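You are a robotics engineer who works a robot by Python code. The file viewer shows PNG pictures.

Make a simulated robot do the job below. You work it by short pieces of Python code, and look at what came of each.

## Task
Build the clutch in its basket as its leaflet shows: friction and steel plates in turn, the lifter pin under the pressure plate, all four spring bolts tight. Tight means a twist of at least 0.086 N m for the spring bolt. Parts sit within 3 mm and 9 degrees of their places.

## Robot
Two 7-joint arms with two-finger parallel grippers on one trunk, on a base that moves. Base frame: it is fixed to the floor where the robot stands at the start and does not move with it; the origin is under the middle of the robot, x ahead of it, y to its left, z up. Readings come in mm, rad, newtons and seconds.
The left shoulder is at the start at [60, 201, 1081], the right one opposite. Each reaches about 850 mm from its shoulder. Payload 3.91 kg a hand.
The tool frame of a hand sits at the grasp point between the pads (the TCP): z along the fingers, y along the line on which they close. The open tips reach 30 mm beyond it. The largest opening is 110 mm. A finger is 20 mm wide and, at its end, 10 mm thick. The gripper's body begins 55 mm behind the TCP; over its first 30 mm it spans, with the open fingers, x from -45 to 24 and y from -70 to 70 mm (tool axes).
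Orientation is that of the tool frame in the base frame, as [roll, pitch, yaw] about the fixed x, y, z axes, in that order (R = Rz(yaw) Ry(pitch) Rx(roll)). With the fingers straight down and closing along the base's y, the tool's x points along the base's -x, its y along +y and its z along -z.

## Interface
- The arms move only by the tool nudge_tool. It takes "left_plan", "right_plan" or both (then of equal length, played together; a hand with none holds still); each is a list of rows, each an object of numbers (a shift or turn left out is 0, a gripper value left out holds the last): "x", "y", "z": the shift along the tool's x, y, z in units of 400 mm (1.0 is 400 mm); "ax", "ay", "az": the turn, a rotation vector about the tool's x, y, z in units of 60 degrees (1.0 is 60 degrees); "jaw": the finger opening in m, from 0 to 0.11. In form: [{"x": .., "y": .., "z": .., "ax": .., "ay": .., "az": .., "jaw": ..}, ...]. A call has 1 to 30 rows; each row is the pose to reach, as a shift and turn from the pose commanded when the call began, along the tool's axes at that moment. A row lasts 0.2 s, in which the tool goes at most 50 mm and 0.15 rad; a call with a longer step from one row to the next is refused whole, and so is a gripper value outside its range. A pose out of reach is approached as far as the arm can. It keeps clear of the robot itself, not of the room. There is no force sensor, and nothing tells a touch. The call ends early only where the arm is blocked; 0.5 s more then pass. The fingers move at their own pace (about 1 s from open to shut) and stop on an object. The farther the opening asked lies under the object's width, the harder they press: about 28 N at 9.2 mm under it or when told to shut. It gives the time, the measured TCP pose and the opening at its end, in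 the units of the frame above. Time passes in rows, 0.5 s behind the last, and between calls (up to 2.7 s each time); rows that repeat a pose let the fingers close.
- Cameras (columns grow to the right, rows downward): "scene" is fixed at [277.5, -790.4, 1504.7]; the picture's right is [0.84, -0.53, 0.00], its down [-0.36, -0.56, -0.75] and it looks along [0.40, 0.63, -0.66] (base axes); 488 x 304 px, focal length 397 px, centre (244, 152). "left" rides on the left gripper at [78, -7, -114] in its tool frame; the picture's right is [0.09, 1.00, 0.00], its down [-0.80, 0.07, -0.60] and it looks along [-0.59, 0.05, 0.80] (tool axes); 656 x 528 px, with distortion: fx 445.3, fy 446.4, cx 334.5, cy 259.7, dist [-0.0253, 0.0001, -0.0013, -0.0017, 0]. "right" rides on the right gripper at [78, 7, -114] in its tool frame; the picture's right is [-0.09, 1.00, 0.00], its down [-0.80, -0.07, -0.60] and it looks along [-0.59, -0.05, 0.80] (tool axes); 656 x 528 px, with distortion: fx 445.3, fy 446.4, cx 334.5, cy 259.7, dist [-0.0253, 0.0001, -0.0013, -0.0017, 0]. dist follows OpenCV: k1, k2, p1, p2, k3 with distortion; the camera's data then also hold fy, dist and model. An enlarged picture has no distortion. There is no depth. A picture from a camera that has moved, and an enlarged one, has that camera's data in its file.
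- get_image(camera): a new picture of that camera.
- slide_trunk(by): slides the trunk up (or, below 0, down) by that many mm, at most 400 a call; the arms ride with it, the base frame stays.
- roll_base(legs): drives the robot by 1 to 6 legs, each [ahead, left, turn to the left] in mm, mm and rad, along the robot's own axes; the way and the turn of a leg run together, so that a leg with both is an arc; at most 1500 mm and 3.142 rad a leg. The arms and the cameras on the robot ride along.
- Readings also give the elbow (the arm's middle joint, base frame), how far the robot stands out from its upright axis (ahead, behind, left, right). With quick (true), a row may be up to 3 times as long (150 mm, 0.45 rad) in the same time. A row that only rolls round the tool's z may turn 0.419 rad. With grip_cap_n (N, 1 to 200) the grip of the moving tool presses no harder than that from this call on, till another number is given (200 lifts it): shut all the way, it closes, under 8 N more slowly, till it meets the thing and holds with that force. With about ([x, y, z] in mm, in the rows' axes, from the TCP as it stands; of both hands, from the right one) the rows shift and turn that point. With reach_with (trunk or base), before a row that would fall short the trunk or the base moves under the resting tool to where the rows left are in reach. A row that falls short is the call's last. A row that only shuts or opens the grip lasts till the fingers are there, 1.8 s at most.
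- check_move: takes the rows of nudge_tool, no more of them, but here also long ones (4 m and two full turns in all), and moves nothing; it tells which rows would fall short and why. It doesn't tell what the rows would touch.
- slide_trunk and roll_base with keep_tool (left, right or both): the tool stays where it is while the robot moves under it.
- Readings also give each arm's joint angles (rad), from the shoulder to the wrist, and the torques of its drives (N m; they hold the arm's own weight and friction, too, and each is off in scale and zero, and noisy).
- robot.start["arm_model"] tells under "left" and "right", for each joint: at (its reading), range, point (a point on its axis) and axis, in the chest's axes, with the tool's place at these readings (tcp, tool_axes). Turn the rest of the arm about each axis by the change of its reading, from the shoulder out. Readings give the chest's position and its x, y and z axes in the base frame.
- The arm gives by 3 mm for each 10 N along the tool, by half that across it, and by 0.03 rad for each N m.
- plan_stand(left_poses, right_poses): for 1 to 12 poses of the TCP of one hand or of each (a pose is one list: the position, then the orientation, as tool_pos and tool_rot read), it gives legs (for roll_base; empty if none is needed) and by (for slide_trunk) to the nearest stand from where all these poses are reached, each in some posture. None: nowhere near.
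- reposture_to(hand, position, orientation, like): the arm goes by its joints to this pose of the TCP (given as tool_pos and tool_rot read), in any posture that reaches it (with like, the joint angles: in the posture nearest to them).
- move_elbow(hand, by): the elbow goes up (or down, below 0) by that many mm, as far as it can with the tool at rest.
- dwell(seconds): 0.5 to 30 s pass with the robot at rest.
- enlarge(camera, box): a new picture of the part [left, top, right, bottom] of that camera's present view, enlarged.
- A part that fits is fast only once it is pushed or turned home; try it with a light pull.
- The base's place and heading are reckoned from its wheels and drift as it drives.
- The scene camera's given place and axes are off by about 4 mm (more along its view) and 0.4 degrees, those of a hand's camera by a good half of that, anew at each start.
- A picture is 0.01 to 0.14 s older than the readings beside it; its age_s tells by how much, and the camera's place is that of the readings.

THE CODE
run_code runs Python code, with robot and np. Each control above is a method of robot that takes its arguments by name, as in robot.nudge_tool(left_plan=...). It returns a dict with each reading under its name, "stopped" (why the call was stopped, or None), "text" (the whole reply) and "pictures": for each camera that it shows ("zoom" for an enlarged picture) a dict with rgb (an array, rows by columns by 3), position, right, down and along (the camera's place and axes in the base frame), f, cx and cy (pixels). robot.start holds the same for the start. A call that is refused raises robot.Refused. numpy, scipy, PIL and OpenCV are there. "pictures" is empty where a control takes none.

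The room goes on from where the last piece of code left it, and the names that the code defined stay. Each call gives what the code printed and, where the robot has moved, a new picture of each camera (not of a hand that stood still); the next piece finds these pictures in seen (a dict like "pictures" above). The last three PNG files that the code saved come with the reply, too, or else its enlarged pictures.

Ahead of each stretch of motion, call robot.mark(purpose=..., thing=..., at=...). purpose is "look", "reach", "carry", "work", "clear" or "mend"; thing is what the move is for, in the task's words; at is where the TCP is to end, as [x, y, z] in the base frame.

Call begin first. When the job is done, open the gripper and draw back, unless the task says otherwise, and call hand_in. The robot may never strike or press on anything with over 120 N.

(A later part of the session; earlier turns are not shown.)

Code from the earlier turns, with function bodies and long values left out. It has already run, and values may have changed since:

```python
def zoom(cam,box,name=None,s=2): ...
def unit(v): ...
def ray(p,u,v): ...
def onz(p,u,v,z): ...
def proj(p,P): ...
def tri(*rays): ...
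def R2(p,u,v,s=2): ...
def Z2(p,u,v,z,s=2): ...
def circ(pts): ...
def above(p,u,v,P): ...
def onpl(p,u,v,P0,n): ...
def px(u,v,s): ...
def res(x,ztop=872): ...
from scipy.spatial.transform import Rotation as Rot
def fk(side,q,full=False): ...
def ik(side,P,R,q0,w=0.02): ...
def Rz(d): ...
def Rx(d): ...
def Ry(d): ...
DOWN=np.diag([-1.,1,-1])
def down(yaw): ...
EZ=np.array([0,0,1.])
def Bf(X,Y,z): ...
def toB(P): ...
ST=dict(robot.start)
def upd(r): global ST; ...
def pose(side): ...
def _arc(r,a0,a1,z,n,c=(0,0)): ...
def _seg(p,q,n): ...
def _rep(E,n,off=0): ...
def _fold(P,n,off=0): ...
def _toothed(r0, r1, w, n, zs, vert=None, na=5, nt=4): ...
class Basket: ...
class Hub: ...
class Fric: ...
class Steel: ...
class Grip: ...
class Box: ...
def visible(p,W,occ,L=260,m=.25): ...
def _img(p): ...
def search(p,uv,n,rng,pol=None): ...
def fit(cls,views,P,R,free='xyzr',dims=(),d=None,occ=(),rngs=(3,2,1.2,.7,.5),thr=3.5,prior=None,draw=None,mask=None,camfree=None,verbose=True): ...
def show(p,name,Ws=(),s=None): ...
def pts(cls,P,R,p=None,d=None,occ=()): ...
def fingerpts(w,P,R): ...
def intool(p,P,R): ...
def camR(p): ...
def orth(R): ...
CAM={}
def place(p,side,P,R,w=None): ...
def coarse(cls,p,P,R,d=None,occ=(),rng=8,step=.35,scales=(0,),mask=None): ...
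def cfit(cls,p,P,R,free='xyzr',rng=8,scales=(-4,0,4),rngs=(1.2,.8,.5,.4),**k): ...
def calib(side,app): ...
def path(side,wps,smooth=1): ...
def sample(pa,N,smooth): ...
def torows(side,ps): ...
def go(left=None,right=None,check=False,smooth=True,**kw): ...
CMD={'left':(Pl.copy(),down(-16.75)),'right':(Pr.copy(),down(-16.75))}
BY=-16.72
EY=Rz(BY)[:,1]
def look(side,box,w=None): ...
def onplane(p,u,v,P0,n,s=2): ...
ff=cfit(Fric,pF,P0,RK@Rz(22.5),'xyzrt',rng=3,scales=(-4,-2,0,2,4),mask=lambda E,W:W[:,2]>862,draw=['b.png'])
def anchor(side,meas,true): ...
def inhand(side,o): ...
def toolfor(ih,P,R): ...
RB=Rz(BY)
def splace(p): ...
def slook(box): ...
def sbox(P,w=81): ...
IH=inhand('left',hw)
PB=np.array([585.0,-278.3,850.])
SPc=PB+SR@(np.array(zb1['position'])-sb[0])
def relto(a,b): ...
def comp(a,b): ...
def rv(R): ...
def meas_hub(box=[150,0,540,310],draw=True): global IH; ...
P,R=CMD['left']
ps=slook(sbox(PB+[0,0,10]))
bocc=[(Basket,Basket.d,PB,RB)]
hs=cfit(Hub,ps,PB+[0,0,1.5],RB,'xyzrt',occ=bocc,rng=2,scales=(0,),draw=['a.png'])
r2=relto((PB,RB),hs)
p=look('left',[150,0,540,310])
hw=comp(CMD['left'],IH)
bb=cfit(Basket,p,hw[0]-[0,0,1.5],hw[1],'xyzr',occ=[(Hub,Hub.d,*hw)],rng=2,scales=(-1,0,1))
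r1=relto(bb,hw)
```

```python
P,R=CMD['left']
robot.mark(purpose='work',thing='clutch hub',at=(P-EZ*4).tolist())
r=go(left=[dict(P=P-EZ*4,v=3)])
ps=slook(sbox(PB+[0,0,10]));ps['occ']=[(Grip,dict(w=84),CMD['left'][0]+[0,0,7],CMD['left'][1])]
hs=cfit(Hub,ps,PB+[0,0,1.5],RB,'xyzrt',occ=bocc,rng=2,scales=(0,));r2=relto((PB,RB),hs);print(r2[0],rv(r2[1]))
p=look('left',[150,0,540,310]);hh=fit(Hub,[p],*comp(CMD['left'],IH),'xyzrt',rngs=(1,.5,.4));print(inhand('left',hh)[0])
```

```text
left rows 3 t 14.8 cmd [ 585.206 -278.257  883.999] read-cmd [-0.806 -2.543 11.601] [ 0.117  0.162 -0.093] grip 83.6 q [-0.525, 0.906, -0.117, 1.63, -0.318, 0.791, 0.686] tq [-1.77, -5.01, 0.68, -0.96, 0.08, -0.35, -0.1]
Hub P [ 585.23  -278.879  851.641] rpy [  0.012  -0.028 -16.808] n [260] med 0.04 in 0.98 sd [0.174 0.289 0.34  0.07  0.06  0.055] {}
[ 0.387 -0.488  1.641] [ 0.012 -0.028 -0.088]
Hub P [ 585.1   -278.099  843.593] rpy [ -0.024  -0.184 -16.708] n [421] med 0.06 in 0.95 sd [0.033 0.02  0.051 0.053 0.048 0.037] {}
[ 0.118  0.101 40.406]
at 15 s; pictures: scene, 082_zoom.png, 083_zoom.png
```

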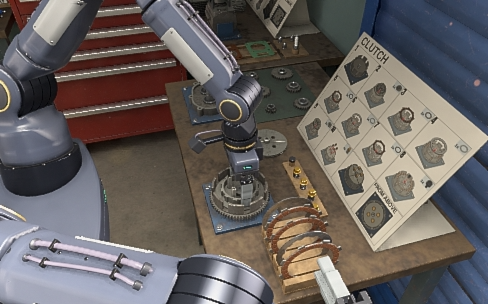

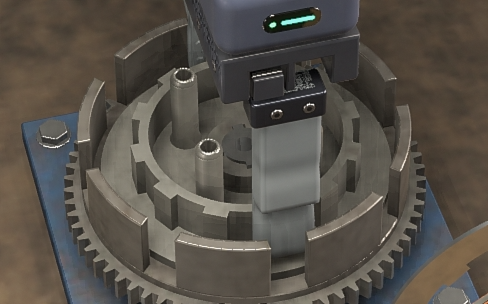

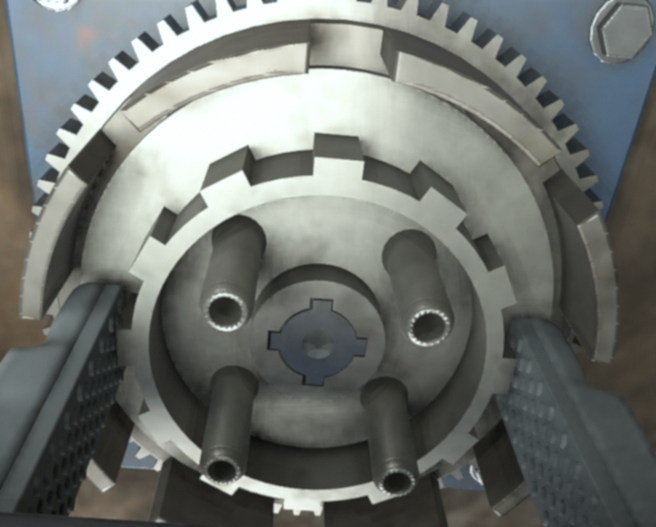

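```python
P,R=CMD['left']
pF=look('right',[100,0,440,275])
ff=cfit(Fric,pF,ff[0]-EY*2,ff[1],'xyzrt',rng=2,scales=(-2,0,2),mask=lambda E,W:W[:,2]>862)
def graspring(o,rc,prot,off):
    Rr_=o[1]@Rz(-off)      # local y up, z toward the hand
    return o[0]+Rr_@np.array([0,rc,30-prot]),Rr_@DOWN
G=graspring(ff,48.7,2.0,22.5);print(G[0]-CMD['right'][0],rv(G[1]@CMD['right'][1].T))
WAITL=Bf(560,270,1080)
robot.mark(purpose='clear',thing='clutch hub',at=WAITL.tolist())
wl=[dict(P=P+EZ*7.5,v=7.5),dict(jaw=88,n=3),dict(P=P+EZ*30,v=16),dict(P=P+EZ*70,v=40),dict(P=WAITL,R=down(BY),jaw=36)]
r=go(left=wl)
robot.mark(purpose='reach',thing='first friction plate',at=G[0].tolist())
r=go(right=[dict(P=G[0]-EY*14,R=G[1],v=16,jaw=24),dict(P=G[0],v=7)])
```

```text
Fric P [ 588.535 -513.425  886.555] rpy [ 89.369 -22.482 -16.769] n [263] med 0.08 in 0.94 sd [0.064 0.115 0.031 0.198 0.103 0.039] {}
[11.178 36.34   8.741] [-0.553  0.185 -0.291]
left rows 17 t 18.8 cmd [ 614.002   97.476 1080.   ] read-cmd [ 0.298 -0.976  3.8  ] [ 0.011  0.116 -0.216] grip 35.6 q [-0.024, 0.096, -0.328, 1.738, -0.321, 1.22, -0.209] tq [-2.25, -5.68, 2.71, -4.41, -0.08, 0.01, -0.03]
right rows 5 t 20.1 cmd [ 580.503 -539.729  935.538] read-cmd [-0.303  1.329  0.162] [0.35  0.175 0.246] grip 24.4 q [0.478, 1.119, -0.113, 1.136, 1.033, 1.773, -0.857] tq [-6.19, -19.57, 2.39, -3.28, 0.81, 0.74, 0.02]
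at 20 s; pictures: scene, right, left, 085_zoom.png
```

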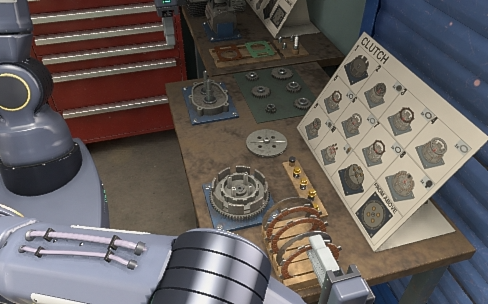

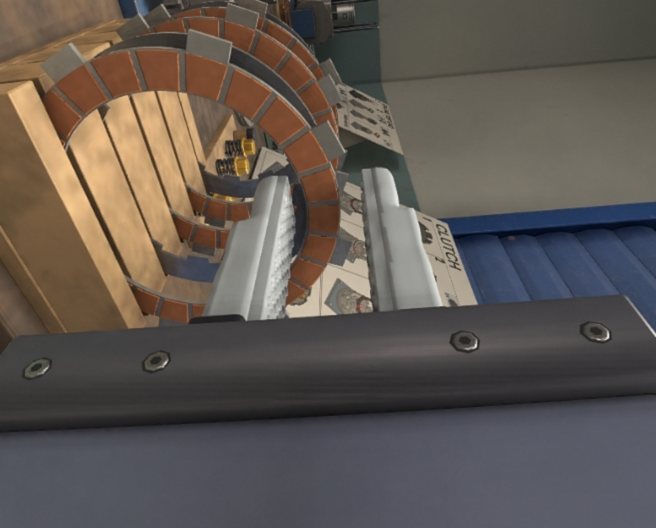

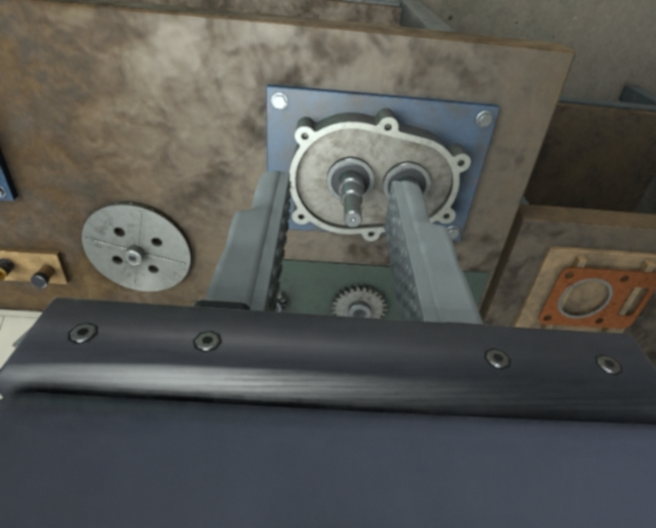

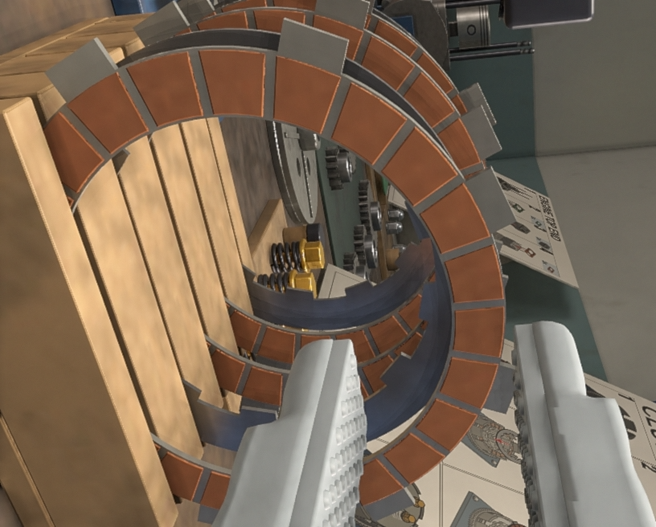

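```python
ps=slook(sbox(PB+[0,0,15]))
HB=fit(Hub,[ps],PB+[0,0,1.4],RB,'xyr',occ=bocc,rngs=(.8,.5,.4),draw=['a.png']);print(relto((PB,RB),HB)[0])
pF=look('right',[30,10,410,320])
ff2=cfit(Fric,pF,ff[0],ff[1],'xyzrt',rng=2,scales=(-1,0,1),mask=lambda E,W:W[:,2]>862,draw=['b.png'])
ih=inhand('right',ff2);print(ih[0],rv(DOWN.T@ih[1]@Rz(-22.5)))
z=zoom('scene',[295,225,345,265],'c.png')
```

```text
Hub P [ 585.366 -278.655  851.4  ] rpy [  0.      0.    -16.823] n [419] med 0.05 in 0.97 sd [0.018 0.021 0.039] {}
[ 0.453 -0.234  1.4  ]
Fric P [ 588.513 -513.299  884.949] rpy [ 89.336 -22.797 -16.99 ] n [227] med 0.08 in 0.94 sd [0.057 0.115 0.037 0.182 0.11  0.041] {}
[  0.057 -50.305  28.13 ] [-0.03  -0.237  0.313]
at 20 s; pictures: a.png, b.png, c.png
```

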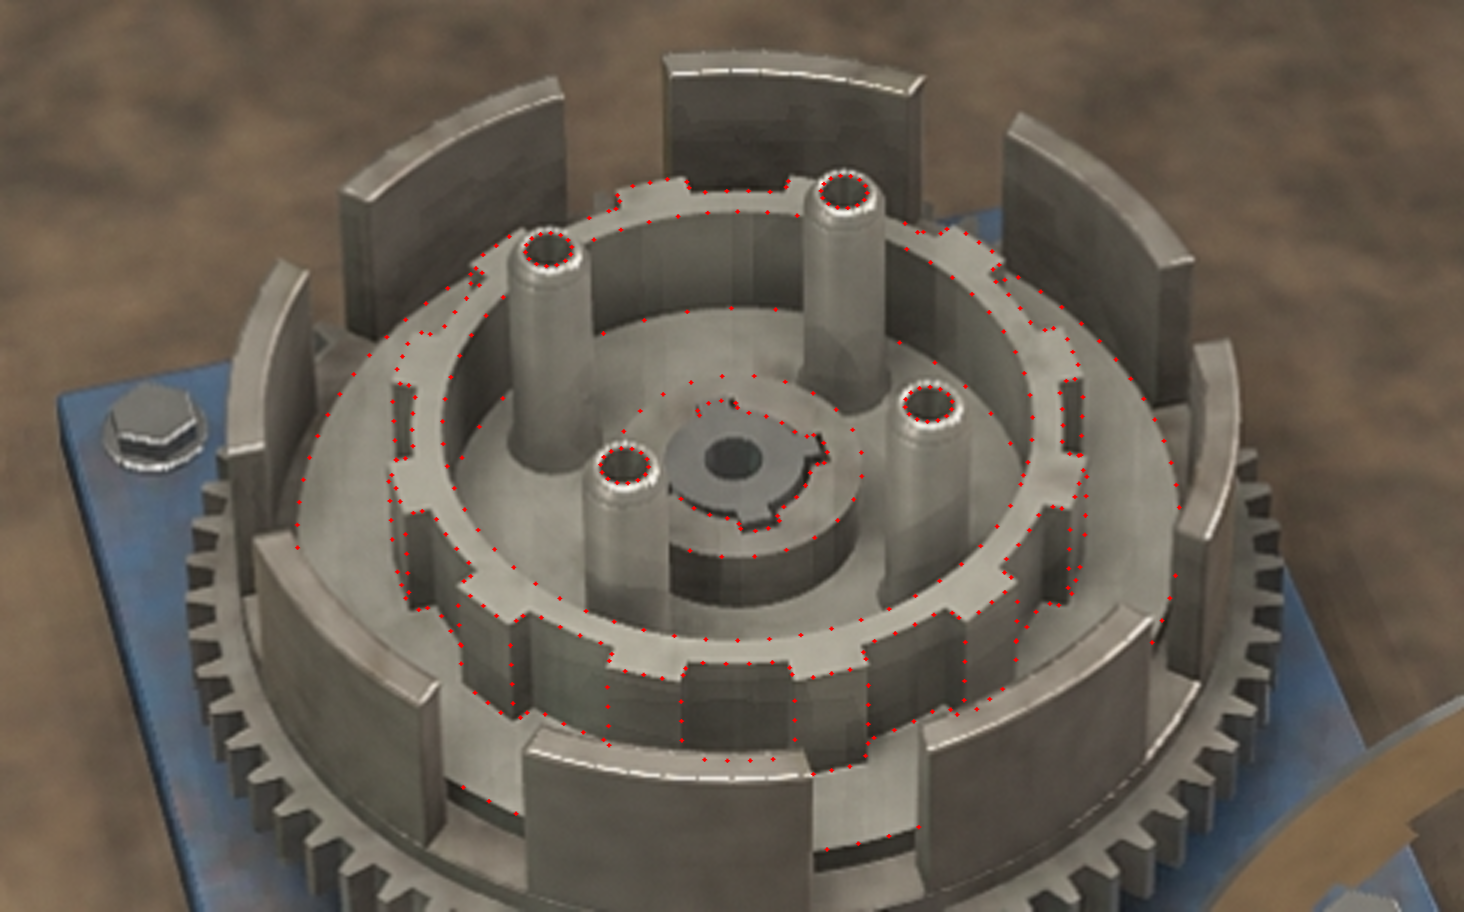

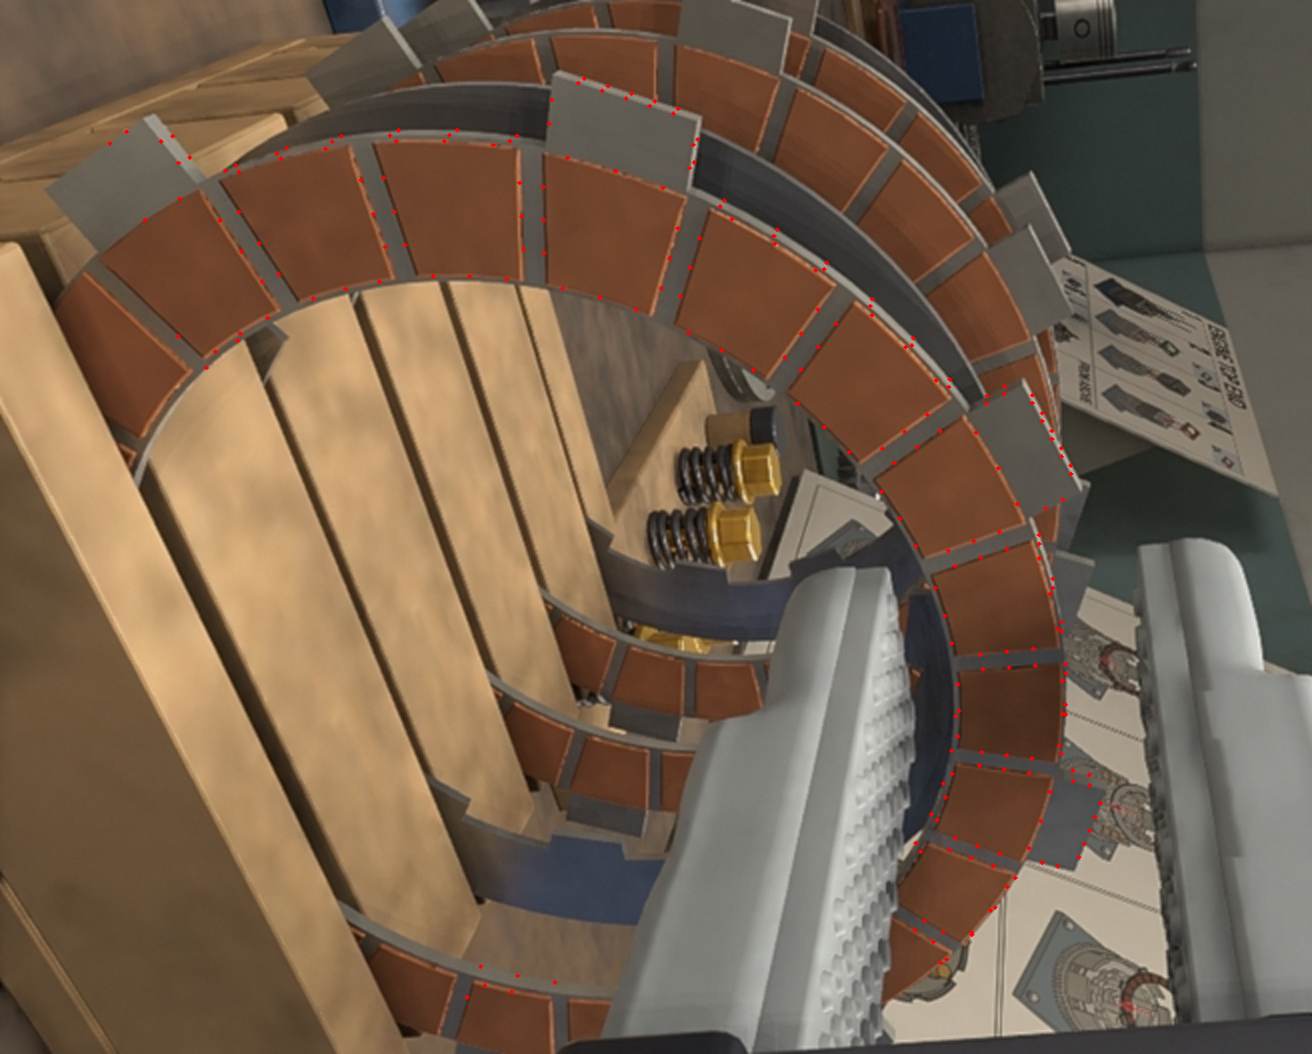

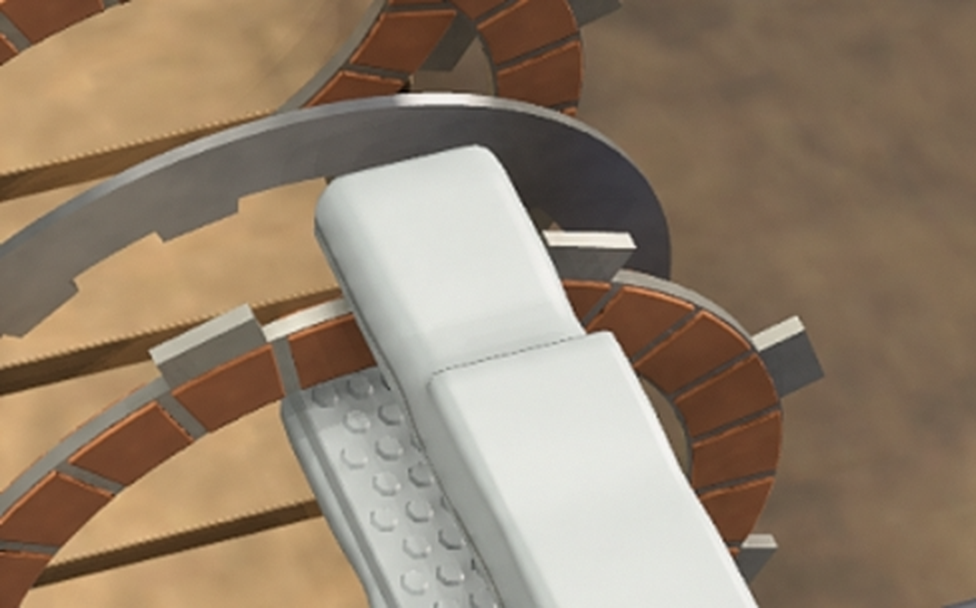

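```python
P,R=CMD['right']
robot.mark(purpose='carry',thing='first friction plate',at=(P+EZ*38).tolist())
r=go(right=[dict(P=P-EZ*1.2,jaw=7.5,n=1),dict(n=3.5),dict(P=P+EZ*8,v=6),dict(P=P+EZ*40,v=14)])
pF=look('right',[10,10,410,330])
ff3=cfit(Fric,pF,*comp(CMD['right'],(ih[0]+[0,1.8,0],ih[1])),'xyzrt',rng=2,scales=(-1,0,1),draw=['b.png'])
ih=inhand('right',ff3);print(ih[0],rv(DOWN.T@ih[1]@Rz(-22.5)))
```

```text
right rows 10 t 23.5 cmd [ 580.503 -539.729  975.538] read-cmd [-2.203  2.329  0.162] [0.17  0.17  0.131] grip 10.9 q [0.463, 1.025, -0.101, 1.192, 1.038, 1.772, -0.812] tq [-5.62, -19.53, 2.38, -4.07, 0.86, 0.89, 0.09]
Fric P [ 588.276 -513.551  926.468] rpy [ 89.642 -22.429 -16.581] n [341] med 0.09 in 0.94 sd [0.055 0.069 0.041 0.053 0.063 0.027] {}
[  0.211 -48.789  27.805] [ 0.251  0.293 -0.052]
at 24 s; pictures: scene, right, b.png
```

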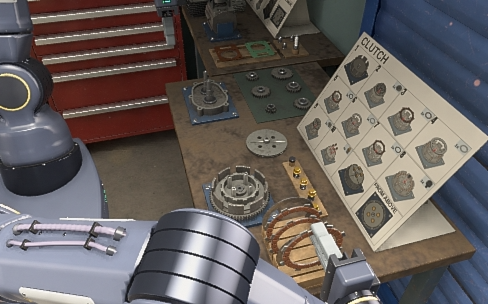

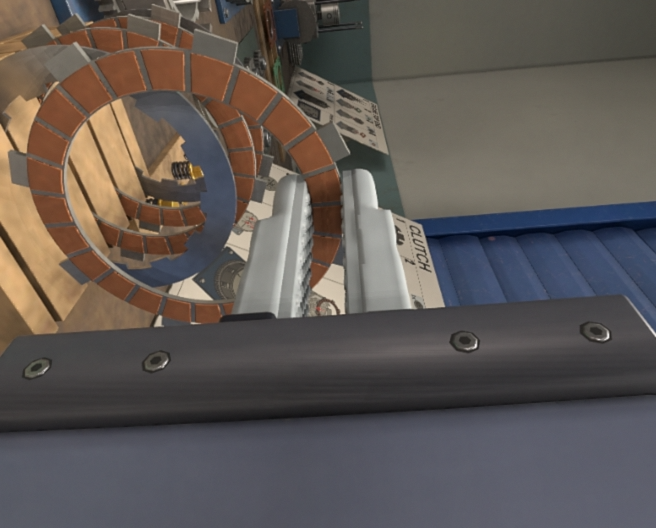

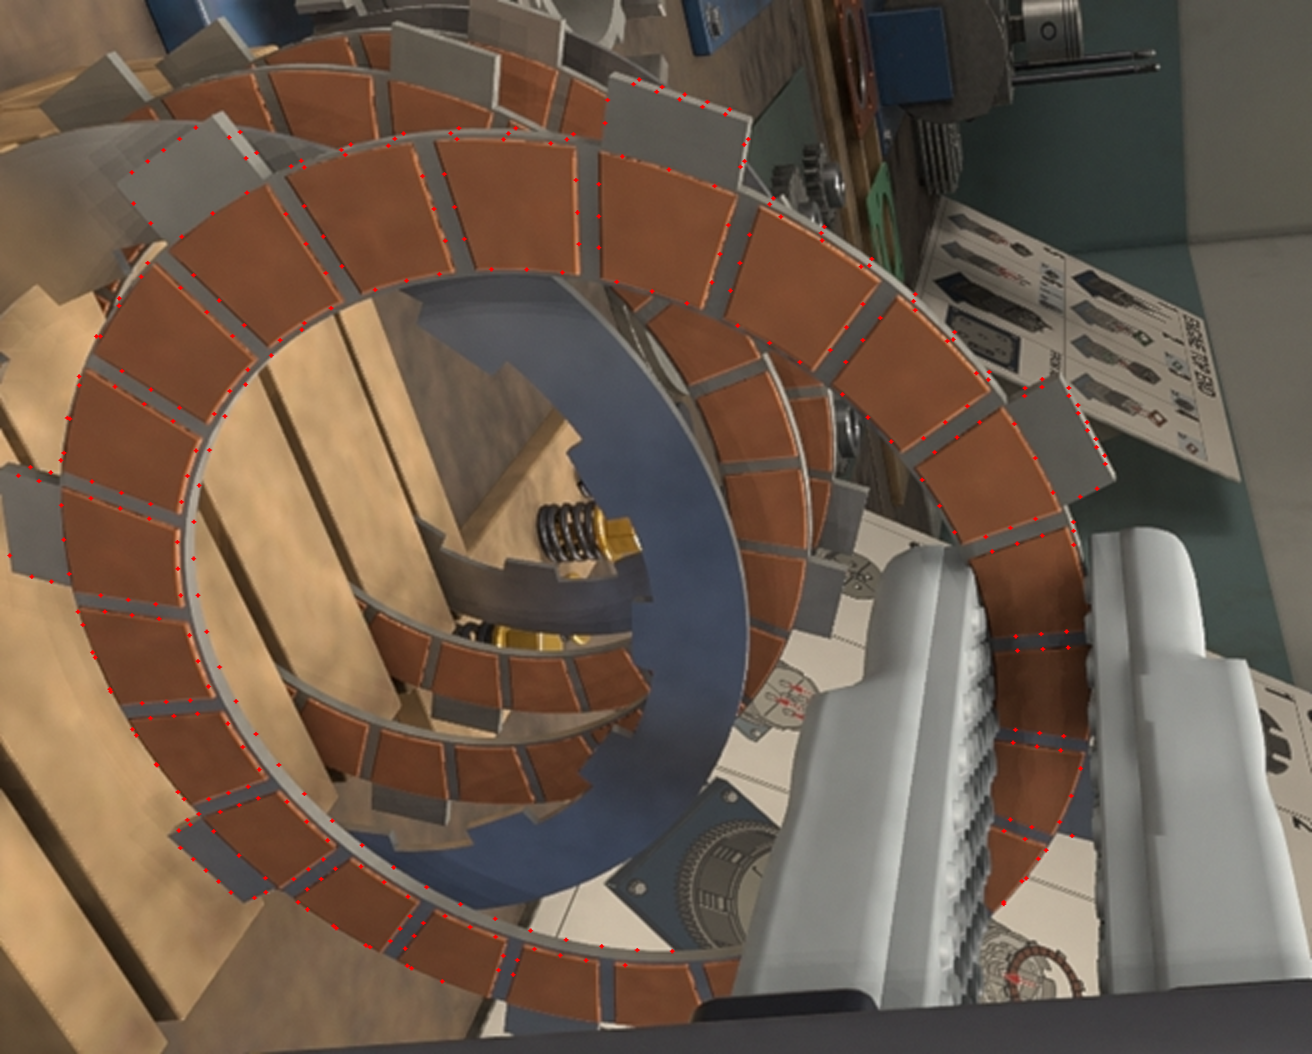

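```python
IHR=ih
CMD['right']=(CMD['right'][0]+np.array([-1,1.5,-4]),CMD['right'][1])
def clearance(ps,IHp,boxes):
    th=np.linspace(0,2*np.pi,48);ring=np.vstack([np.c_[r_*np.cos(th),r_*np.sin(th),0*th] for r_ in(43,61)])
    body=np.array([(x,y,z) for x in(-45,0,24) for y in(-58,0,58) for z in(-55,-85,-120)]+[(x,y,z) for x in(-10,10) for y in(-22,22) for z in(30,10,-20)]+[(x,y,z) for x in(60,100) for y in(-15,30) for z in(-95,-130)])
    out=[]
    for P,R,_ in ps:
        W=body@R.T+P
        if IHp is not None: o=comp((P,R),IHp);W=np.vstack([W,ring@o[1].T+o[0]])
        W=W@Rz(BY)
        out.append(min(np.linalg.norm(np.maximum(0,np.maximum(np.array(lo)-W,W-np.array(hi))),axis=1).min() for lo,hi in boxes))
    return np.array(out)
print(toB(PB),toB(ff2[0]))
YF=toB(ff2[0])[1];XF=toB(ff2[0])[0]
def rackboxes(i): return [((XF-52,YF-16,800),(XF+52,YF+128,850))]+([((XF-62,YF+28.2*i-4,800),(XF+62,YF+28.2*4+2,942))] if i<5 else [])+[((XF-140,-165,800),(XF-10,-30,876)),((550,-380,700),(1000,300,818))]
def carry_wps(T,yaw):
    P,R=CMD['right'];b=toB(P);tb=toB(T[0])
    Rm=lambda a,y:Rz(BY+y)@Rx(90-a)@DOWN
    return [dict(P=Bf(b[0]-5,b[1]+8,1000),R=Rm(22,0)),dict(P=Bf(b[0]-25,b[1]+70,1030),R=Rm(52,yaw*.3)),dict(P=Bf(tb[0]+15,tb[1]-60,995),R=Rm(85,yaw*.85)),dict(P=T[0]+EZ*22,R=T[1],v=36),dict(P=T[0],v=16)]
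T=toolfor(IHR,PB+[0,0,44],RB@Rz(45));print(rv(T[1]@down(BY).T))
w_=carry_wps(T,22.5);pa=path('right',w_);ps_=sample(pa,pa[3]+1,True);print(clearance(ps_,IHR,rackboxes(1)))
go(right=w_,check=True)
```

```text
[640.333 -98.233 850.   ] [ 711.306 -322.286  884.949]
[-0.28  -0.269 22.551]
[15.076 23.753 31.17  28.117 23.353 22.022 23.    12.867  2.836  5.836 10.654 11.076 19.243 40.74  23.399 15.445]
16 every row is in reach
at 24 s; pictures: scene
```

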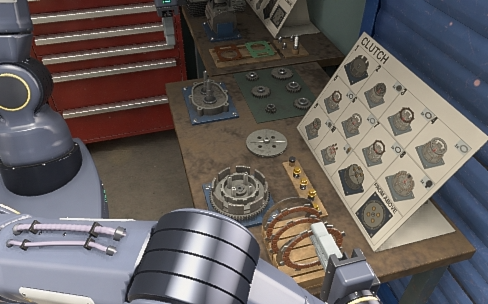

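```python
def carry_wps(T,yaw,h=0):
    P,R=CMD['right'];b=toB(P);tb=toB(T[0])
    Rm=lambda a,y:Rz(BY+y)@Rx(90-a)@DOWN
    return [dict(P=Bf(b[0]-5,b[1]+8,1008+h),R=Rm(22,0)),dict(P=Bf(b[0]-25,(b[1]*3+tb[1])/4-15,1052+h),R=Rm(54,yaw*.3)),dict(P=Bf(tb[0]+15,tb[1]-60,1018+h),R=Rm(85,yaw*.85)),dict(P=T[0]+EZ*26,R=T[1],v=40),dict(P=T[0],v=18)]
w_=carry_wps(T,22.5);pa=path('right',w_);ps_=sample(pa,pa[3]+1,True);c_=clearance(ps_,IHR,rackboxes(1));print(c_)
assert c_.min()>12
robot.mark(purpose='carry',thing='first friction plate',at=T[0].tolist())
r=go(right=w_)
```

```text
[16.249 27.07  33.021 35.135 35.364 38.392 44.313 47.277 34.    27.503 31.341 35.946 26.23  25.535 42.458 23.942 15.445]
right rows 17 t 28.1 cmd [ 580.1   -229.636  921.591] read-cmd [-1.1   -0.864  5.809] [-0.018  0.062 -0.069] grip 10.9 q [-0.874, 0.956, -0.424, 1.573, 0.066, 0.855, 0.147] tq [-4.29, -15.6, -0.19, -4.89, 0.03, 0.02, 0.01]
at 28 s; pictures: scene, right
```

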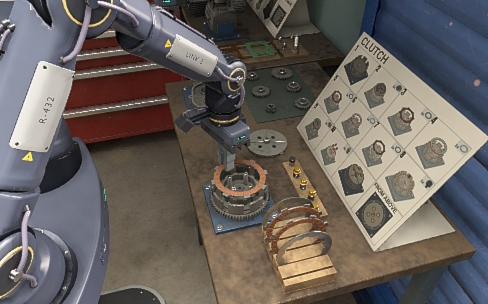

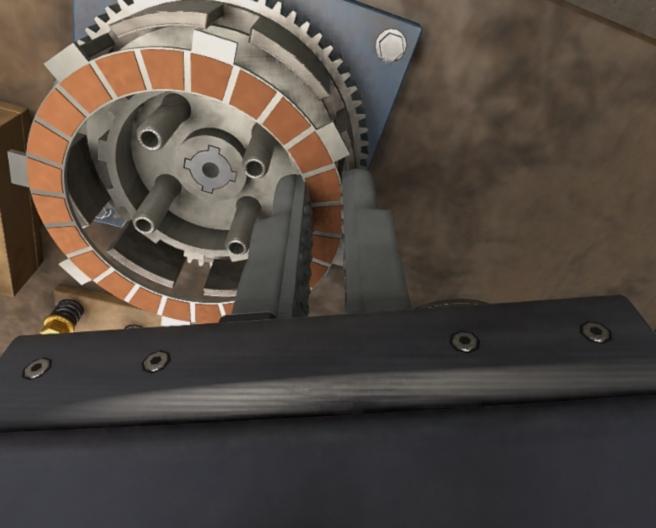

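```python
src6=r'''
class Assy:
    d=dict(hx=.3,hy=-.1,hz=1.4,hr=-.1,stack=0.)
    @staticmethod
    def edges(d):
        H=Hub.edges(Hub.d);R=Rz(d['hr']);H=np.c_[H[:,:3]@R.T+[d['hx'],d['hy'],d['hz']],H[:,3:]@R.T]
        return np.vstack([Basket.edges(Basket.d),H])
    @staticmethod
    def inside(d,P,m):
        r=np.hypot(P[...,0],P[...,1])
        return Basket.inside(Basket.d,P,m)|Hub.inside(Hub.d,P-np.array([d['hx'],d['hy'],d['hz']]),m)|((r>38)&(r<58)&(P[...,2]<d['stack'])&(P[...,2]>1))
def meas_ring(cls,side='right',draw=True,rng=6,scales=(-6,-3,0,3,6)):
    global IHR
    p=look(side,[0,0,420,335]);o=comp(CMD[side],IHR)
    o=fit(cls,[p],o[0],o[1],'xyzrt',rngs=(1,.6,.4),verbose=False);IHR=inhand(side,o);oc=[(cls,cls.d,o[0],o[1])]
    b=cfit(Assy,p,PB,RB,'xyzrt',occ=oc,rng=rng,scales=scales,rngs=(1,.7,.5,.4))
    if draw: show(p,'a.png',[pts(cls,o[0],o[1],p),pts(Assy,b[0],b[1],p,occ=oc)])
    r1=relto(b,o);anchor(side,b,(PB,RB));o=comp(CMD[side],IHR)
    ps=slook(sbox(o[0]));ps['occ']=[(Grip,dict(w=ST[side+'_grip_width']),*CMD[side]),(Assy,Assy.d,PB,RB)]
    s=cfit(cls,ps,o[0],o[1],'xyzrt',rng=2,scales=(0,),rngs=(.7,.5,.4),draw=['b.png' if draw else None]);r2=relto((PB,RB),s)
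    s3=fit(cls,[ps],np.r_[s[0][:2]+(o[0][2]-s[0][2])*(s[0]-SPc)[:2]/(s[0]-SPc)[2],o[0][2]],s[1],'xyrt',rngs=(.5,.4),verbose=False)
    e=lambda R:Rot.from_matrix(R).as_euler('zxy',degrees=True)[[1,2,0]]
    print('IH',IHR[0],e(DOWN.T@IHR[1]));print('hand ',r1[0],e(r1[1]));print('scene',r2[0],e(r2[1]),'at hand z',relto((PB,RB),s3)[0])
    tips=np.array([(x,y,30) for x in(-10,10) for y in(-16,16)])@CMD[side][1].T+CMD[side][0];print('tips z',tips[:,2]-PB[2])
    return r1,r2
'''
exec(src6); open('fitlib.py','a').write(src6)
r1,r2=meas_ring(Fric)
```

```text
Assy P [ 584.705 -278.848  847.916] rpy [ -0.109  -0.376 -16.677] n [505] med 0.08 in 0.91 sd [0.036 0.037 0.07  0.058 0.05  0.02 ] {}
anchor right [0.755 0.278 2.291] [ 0.212  0.329 -0.043]
Fric P [ 584.249 -280.369  898.636] rpy [ 0.239  0.276 28.26 ] n [436] med 0.09 in 0.81 sd [0.186 0.304 0.353 0.051 0.05  0.035] {}
IH [  0.271 -48.841  28.031] [ 0.089  0.429 22.381]
hand  [ 0.392  0.451 45.858] [-0.094  0.44  44.89 ]
scene [-0.124 -2.198 48.636] [-0.026  0.364 44.979] at hand z [ 0.585  0.483 45.858]
tips z [43.882 43.879 43.887 43.883]
at 28 s; pictures: a.png, b.png
```

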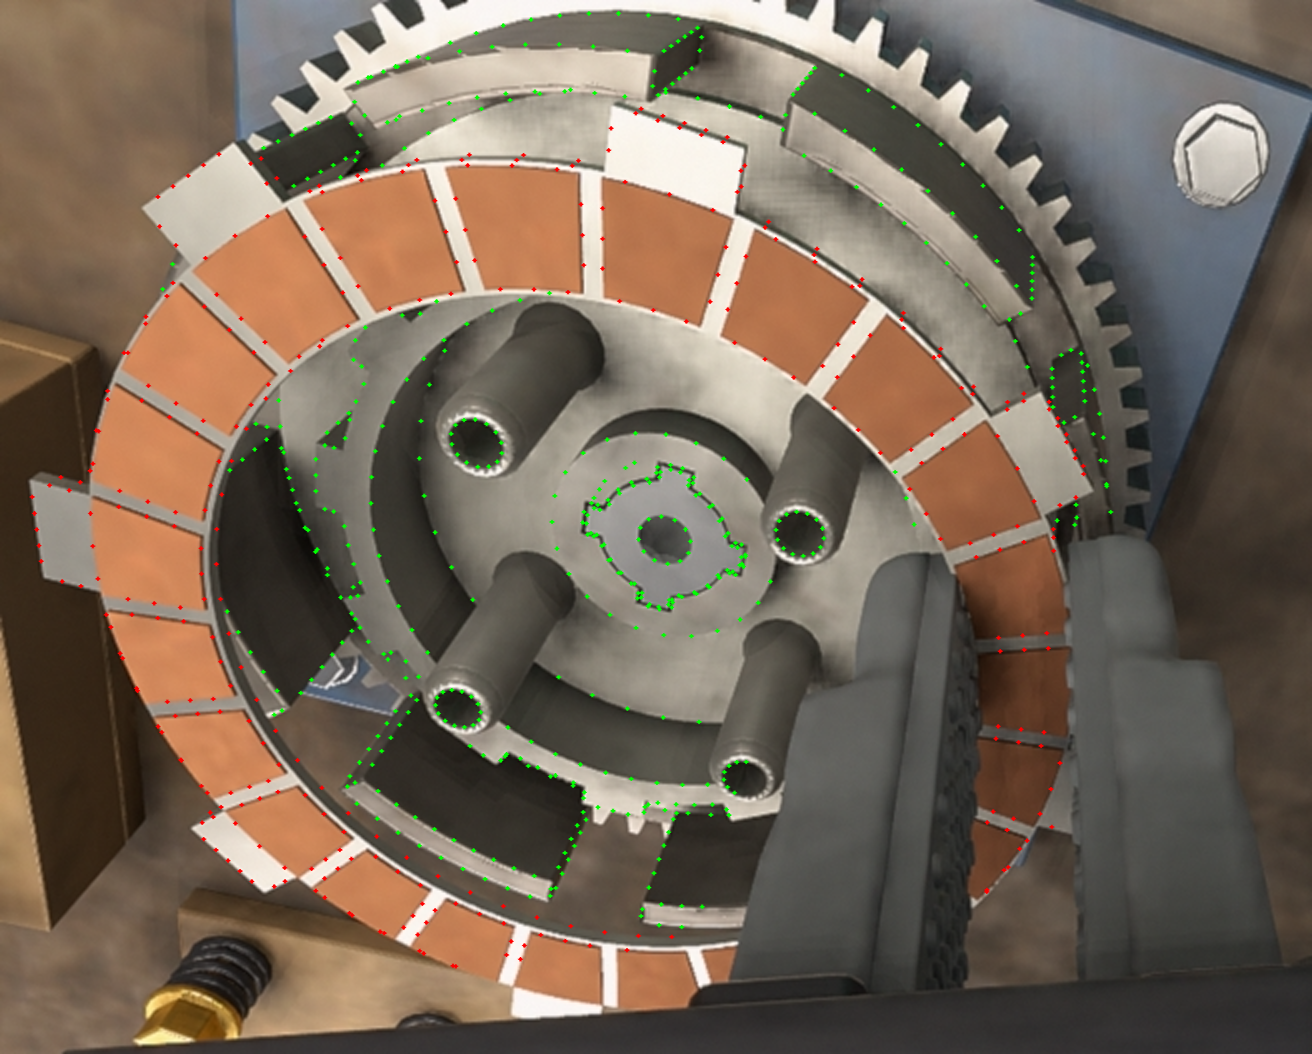

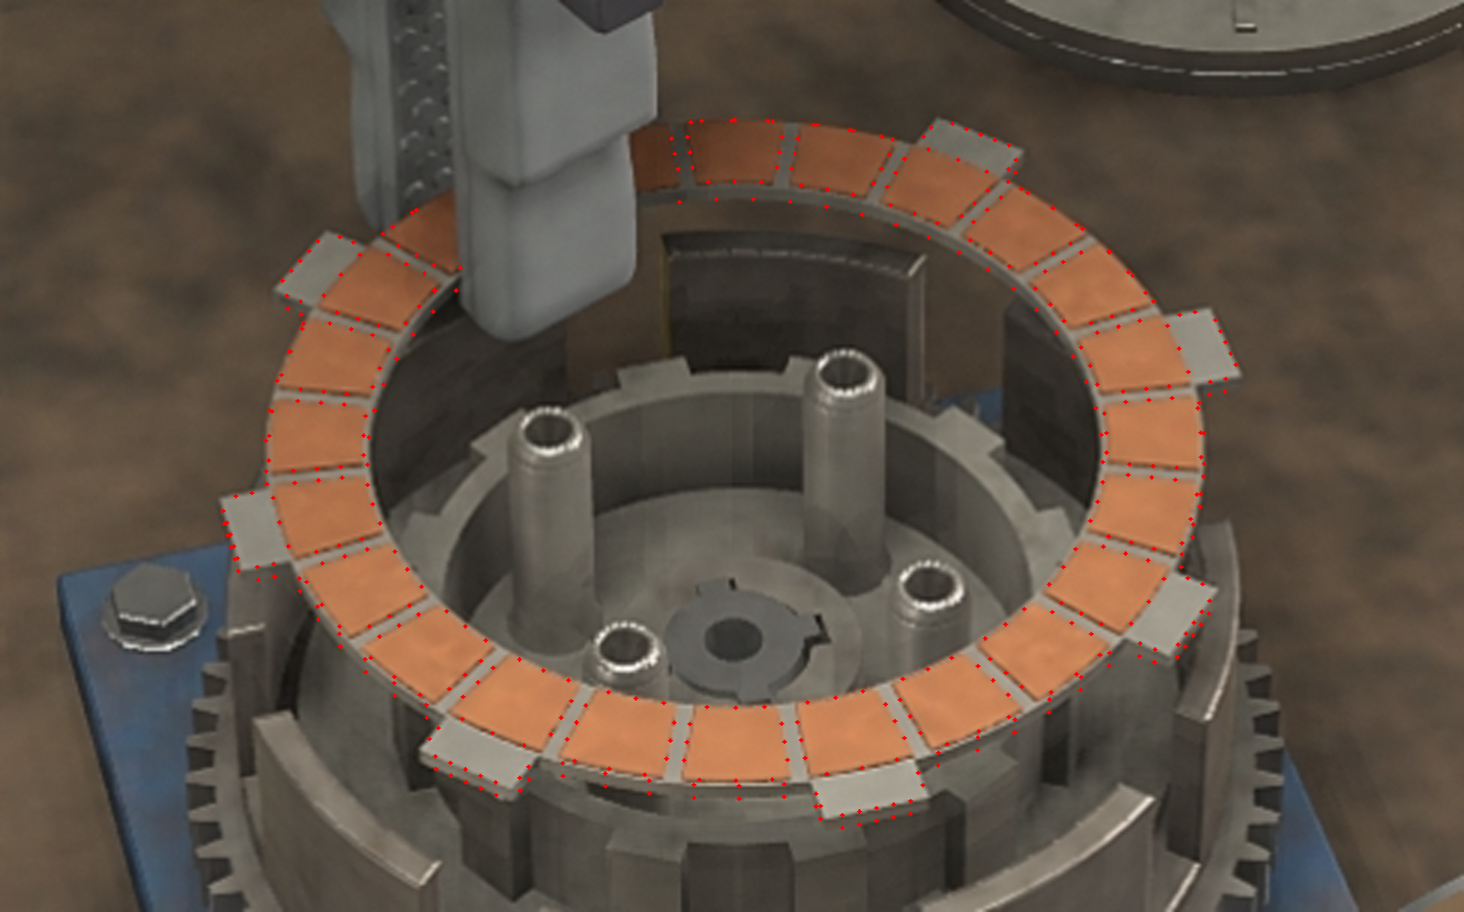

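```python
def stereo(r1,r2,side='right'):
    c1=relto((PB,RB),(CMD[side][0]+CMD[side][1]@CAM[side][0],RB))[0];c2=RB.T@(SPc-PB)
    P,e=tri((c1,unit(r1[0]-c1)),(c2,unit(r2[0]-c2)));s=np.linalg.norm(P-c1)/np.linalg.norm(r1[0]-c1)
    print('stereo',P,np.round(e,2),'scale',round(s,4));return P,s
P_,s_=stereo(r1,r2)
T=toolfor(IHR,PB+RB@np.array([.15-(P_-r1[0])[0],-.05-(P_-r1[0])[1],26.2+30-IHR[0][2]]),RB@Rz(45))
robot.mark(purpose='carry',thing='first friction plate',at=T[0].tolist())
r=go(right=[dict(P=T[0]+EZ*5,R=T[1],v=7),dict(P=T[0],v=3)])
r1,r2=meas_ring(Fric,rng=2,scales=(-1,0,1));P_,s_=stereo(r1,r2)
```

```text
stereo [ 0.511  0.46  45.811] [0.08 0.08] scale 1.0006
right rows 5 t 29.3 cmd [ 580.049 -229.734  906.126] read-cmd [-2.049 -1.266  5.374] [-0.21  -0.224  0.206] grip 10.9 q [-0.866, 0.984, -0.417, 1.588, 0.063, 0.803, 0.141] tq [-3.35, -13.31, 0.21, -2.89, 0.06, 0.12, 0.01]
Assy P [ 584.769 -278.376  848.771] rpy [  0.184   0.109 -17.135] n [446] med 0.08 in 0.90 sd [0.039 0.042 0.072 0.059 0.052 0.023] {}
anchor right [-0.172  0.248  1.048] [-0.208 -0.05   0.415]
Fric P [ 583.925 -280.922  882.346] rpy [-0.187  0.042 28.771] n [441] med 0.09 in 0.85 sd [0.19  0.307 0.369 0.052 0.052 0.036] {}
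IH [  0.271 -48.814  28.042] [ 0.12   0.44  22.398]
hand  [ 0.163  0.202 29.387] [-0.16  -0.086 45.432]
scene [-0.275 -2.82  32.346] [-0.161 -0.104 45.492] at hand z [ 0.434 -0.03  29.387]
tips z [27.339 27.171 27.179 27.011]
stereo [ 0.451  0.169 29.088] [0.07 0.07] scale 1.0024
at 29 s; pictures: scene, right, a.png, b.png
```

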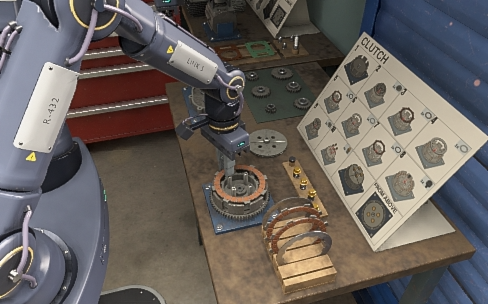

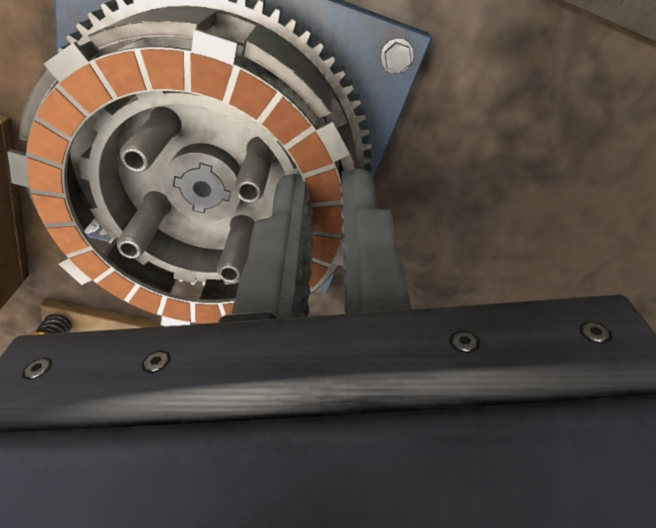

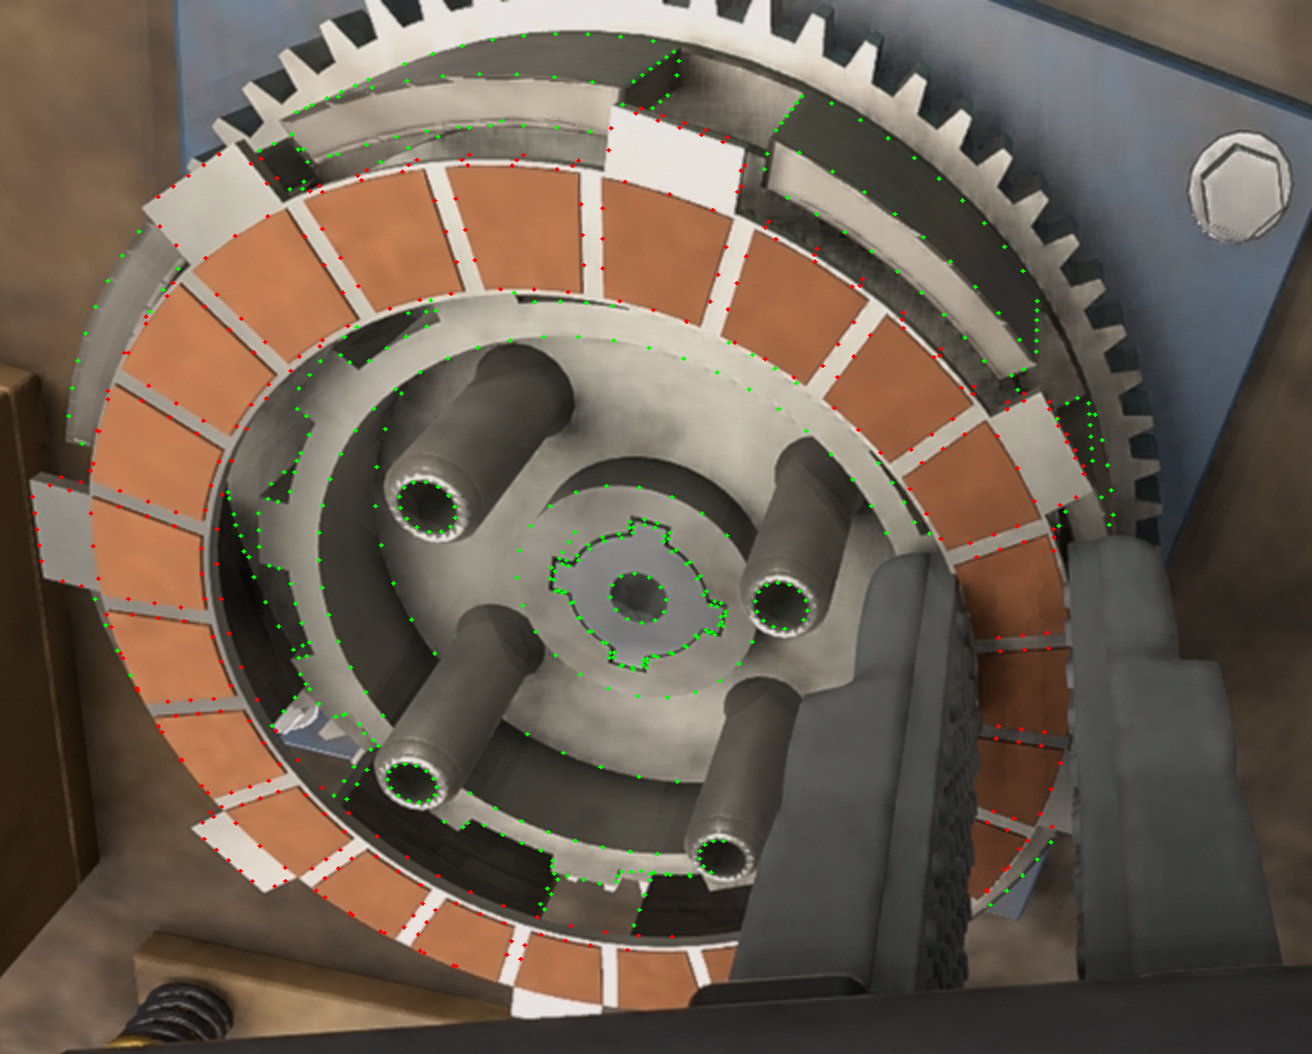

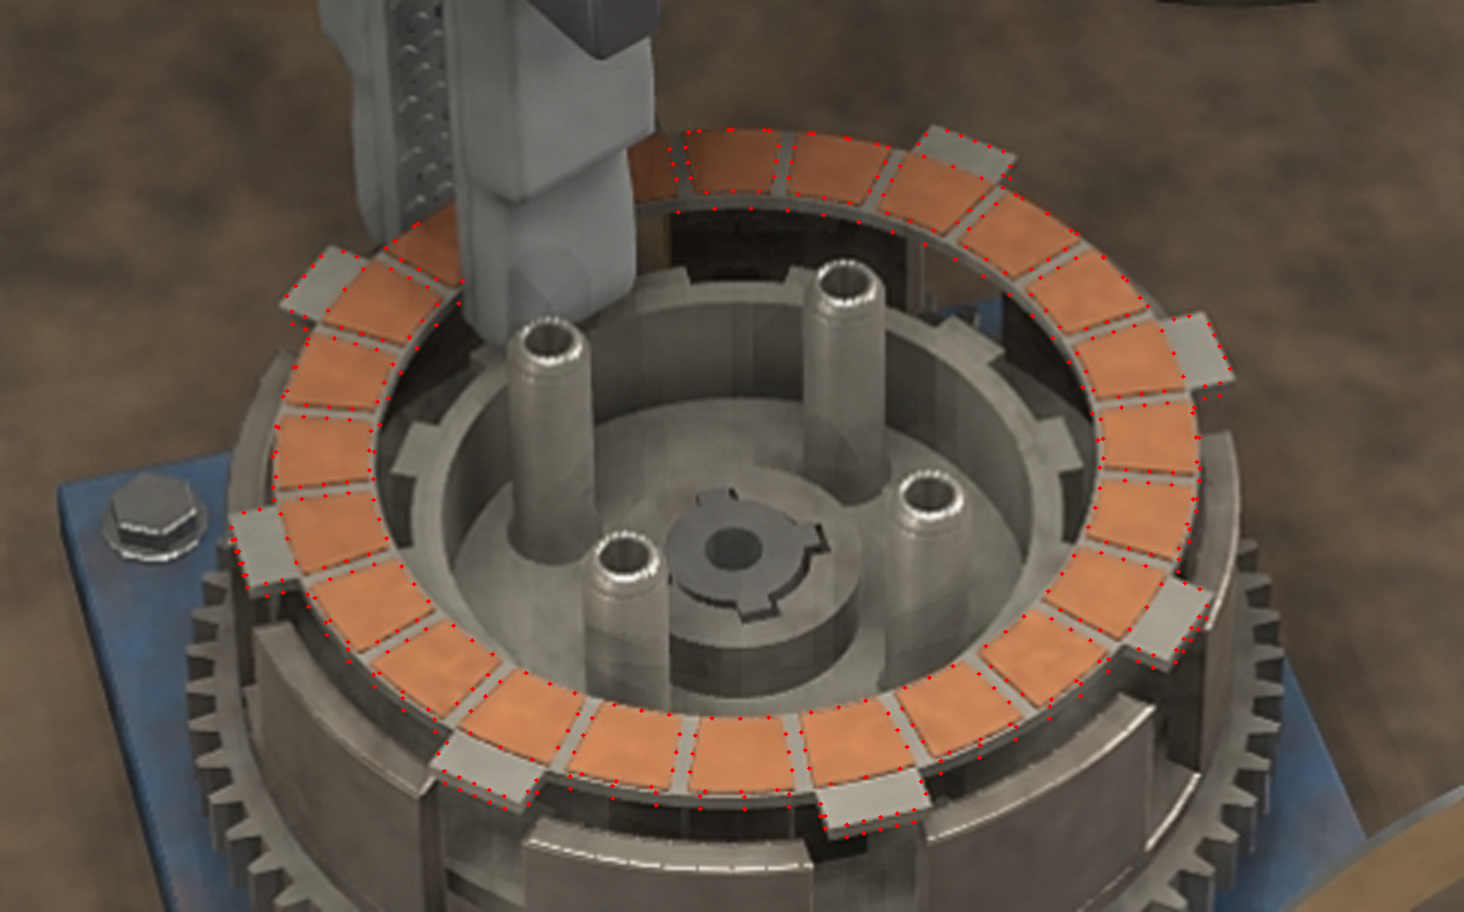

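```python
P,R=CMD['right']
ps=slook(sbox(P-EZ*24,40))
show(ps,'a.png',[fingerpts(10.9,P,R),pts(Basket,PB,RB,ps)])
p=look('right',[250,130,410,260]);show(p,'b.png',[pts(Pads,P,R,d=dict(w=10.9,hw=9.65,e=.45,zt=30))])
```

```text
at 29 s; pictures: a.png, b.png
```

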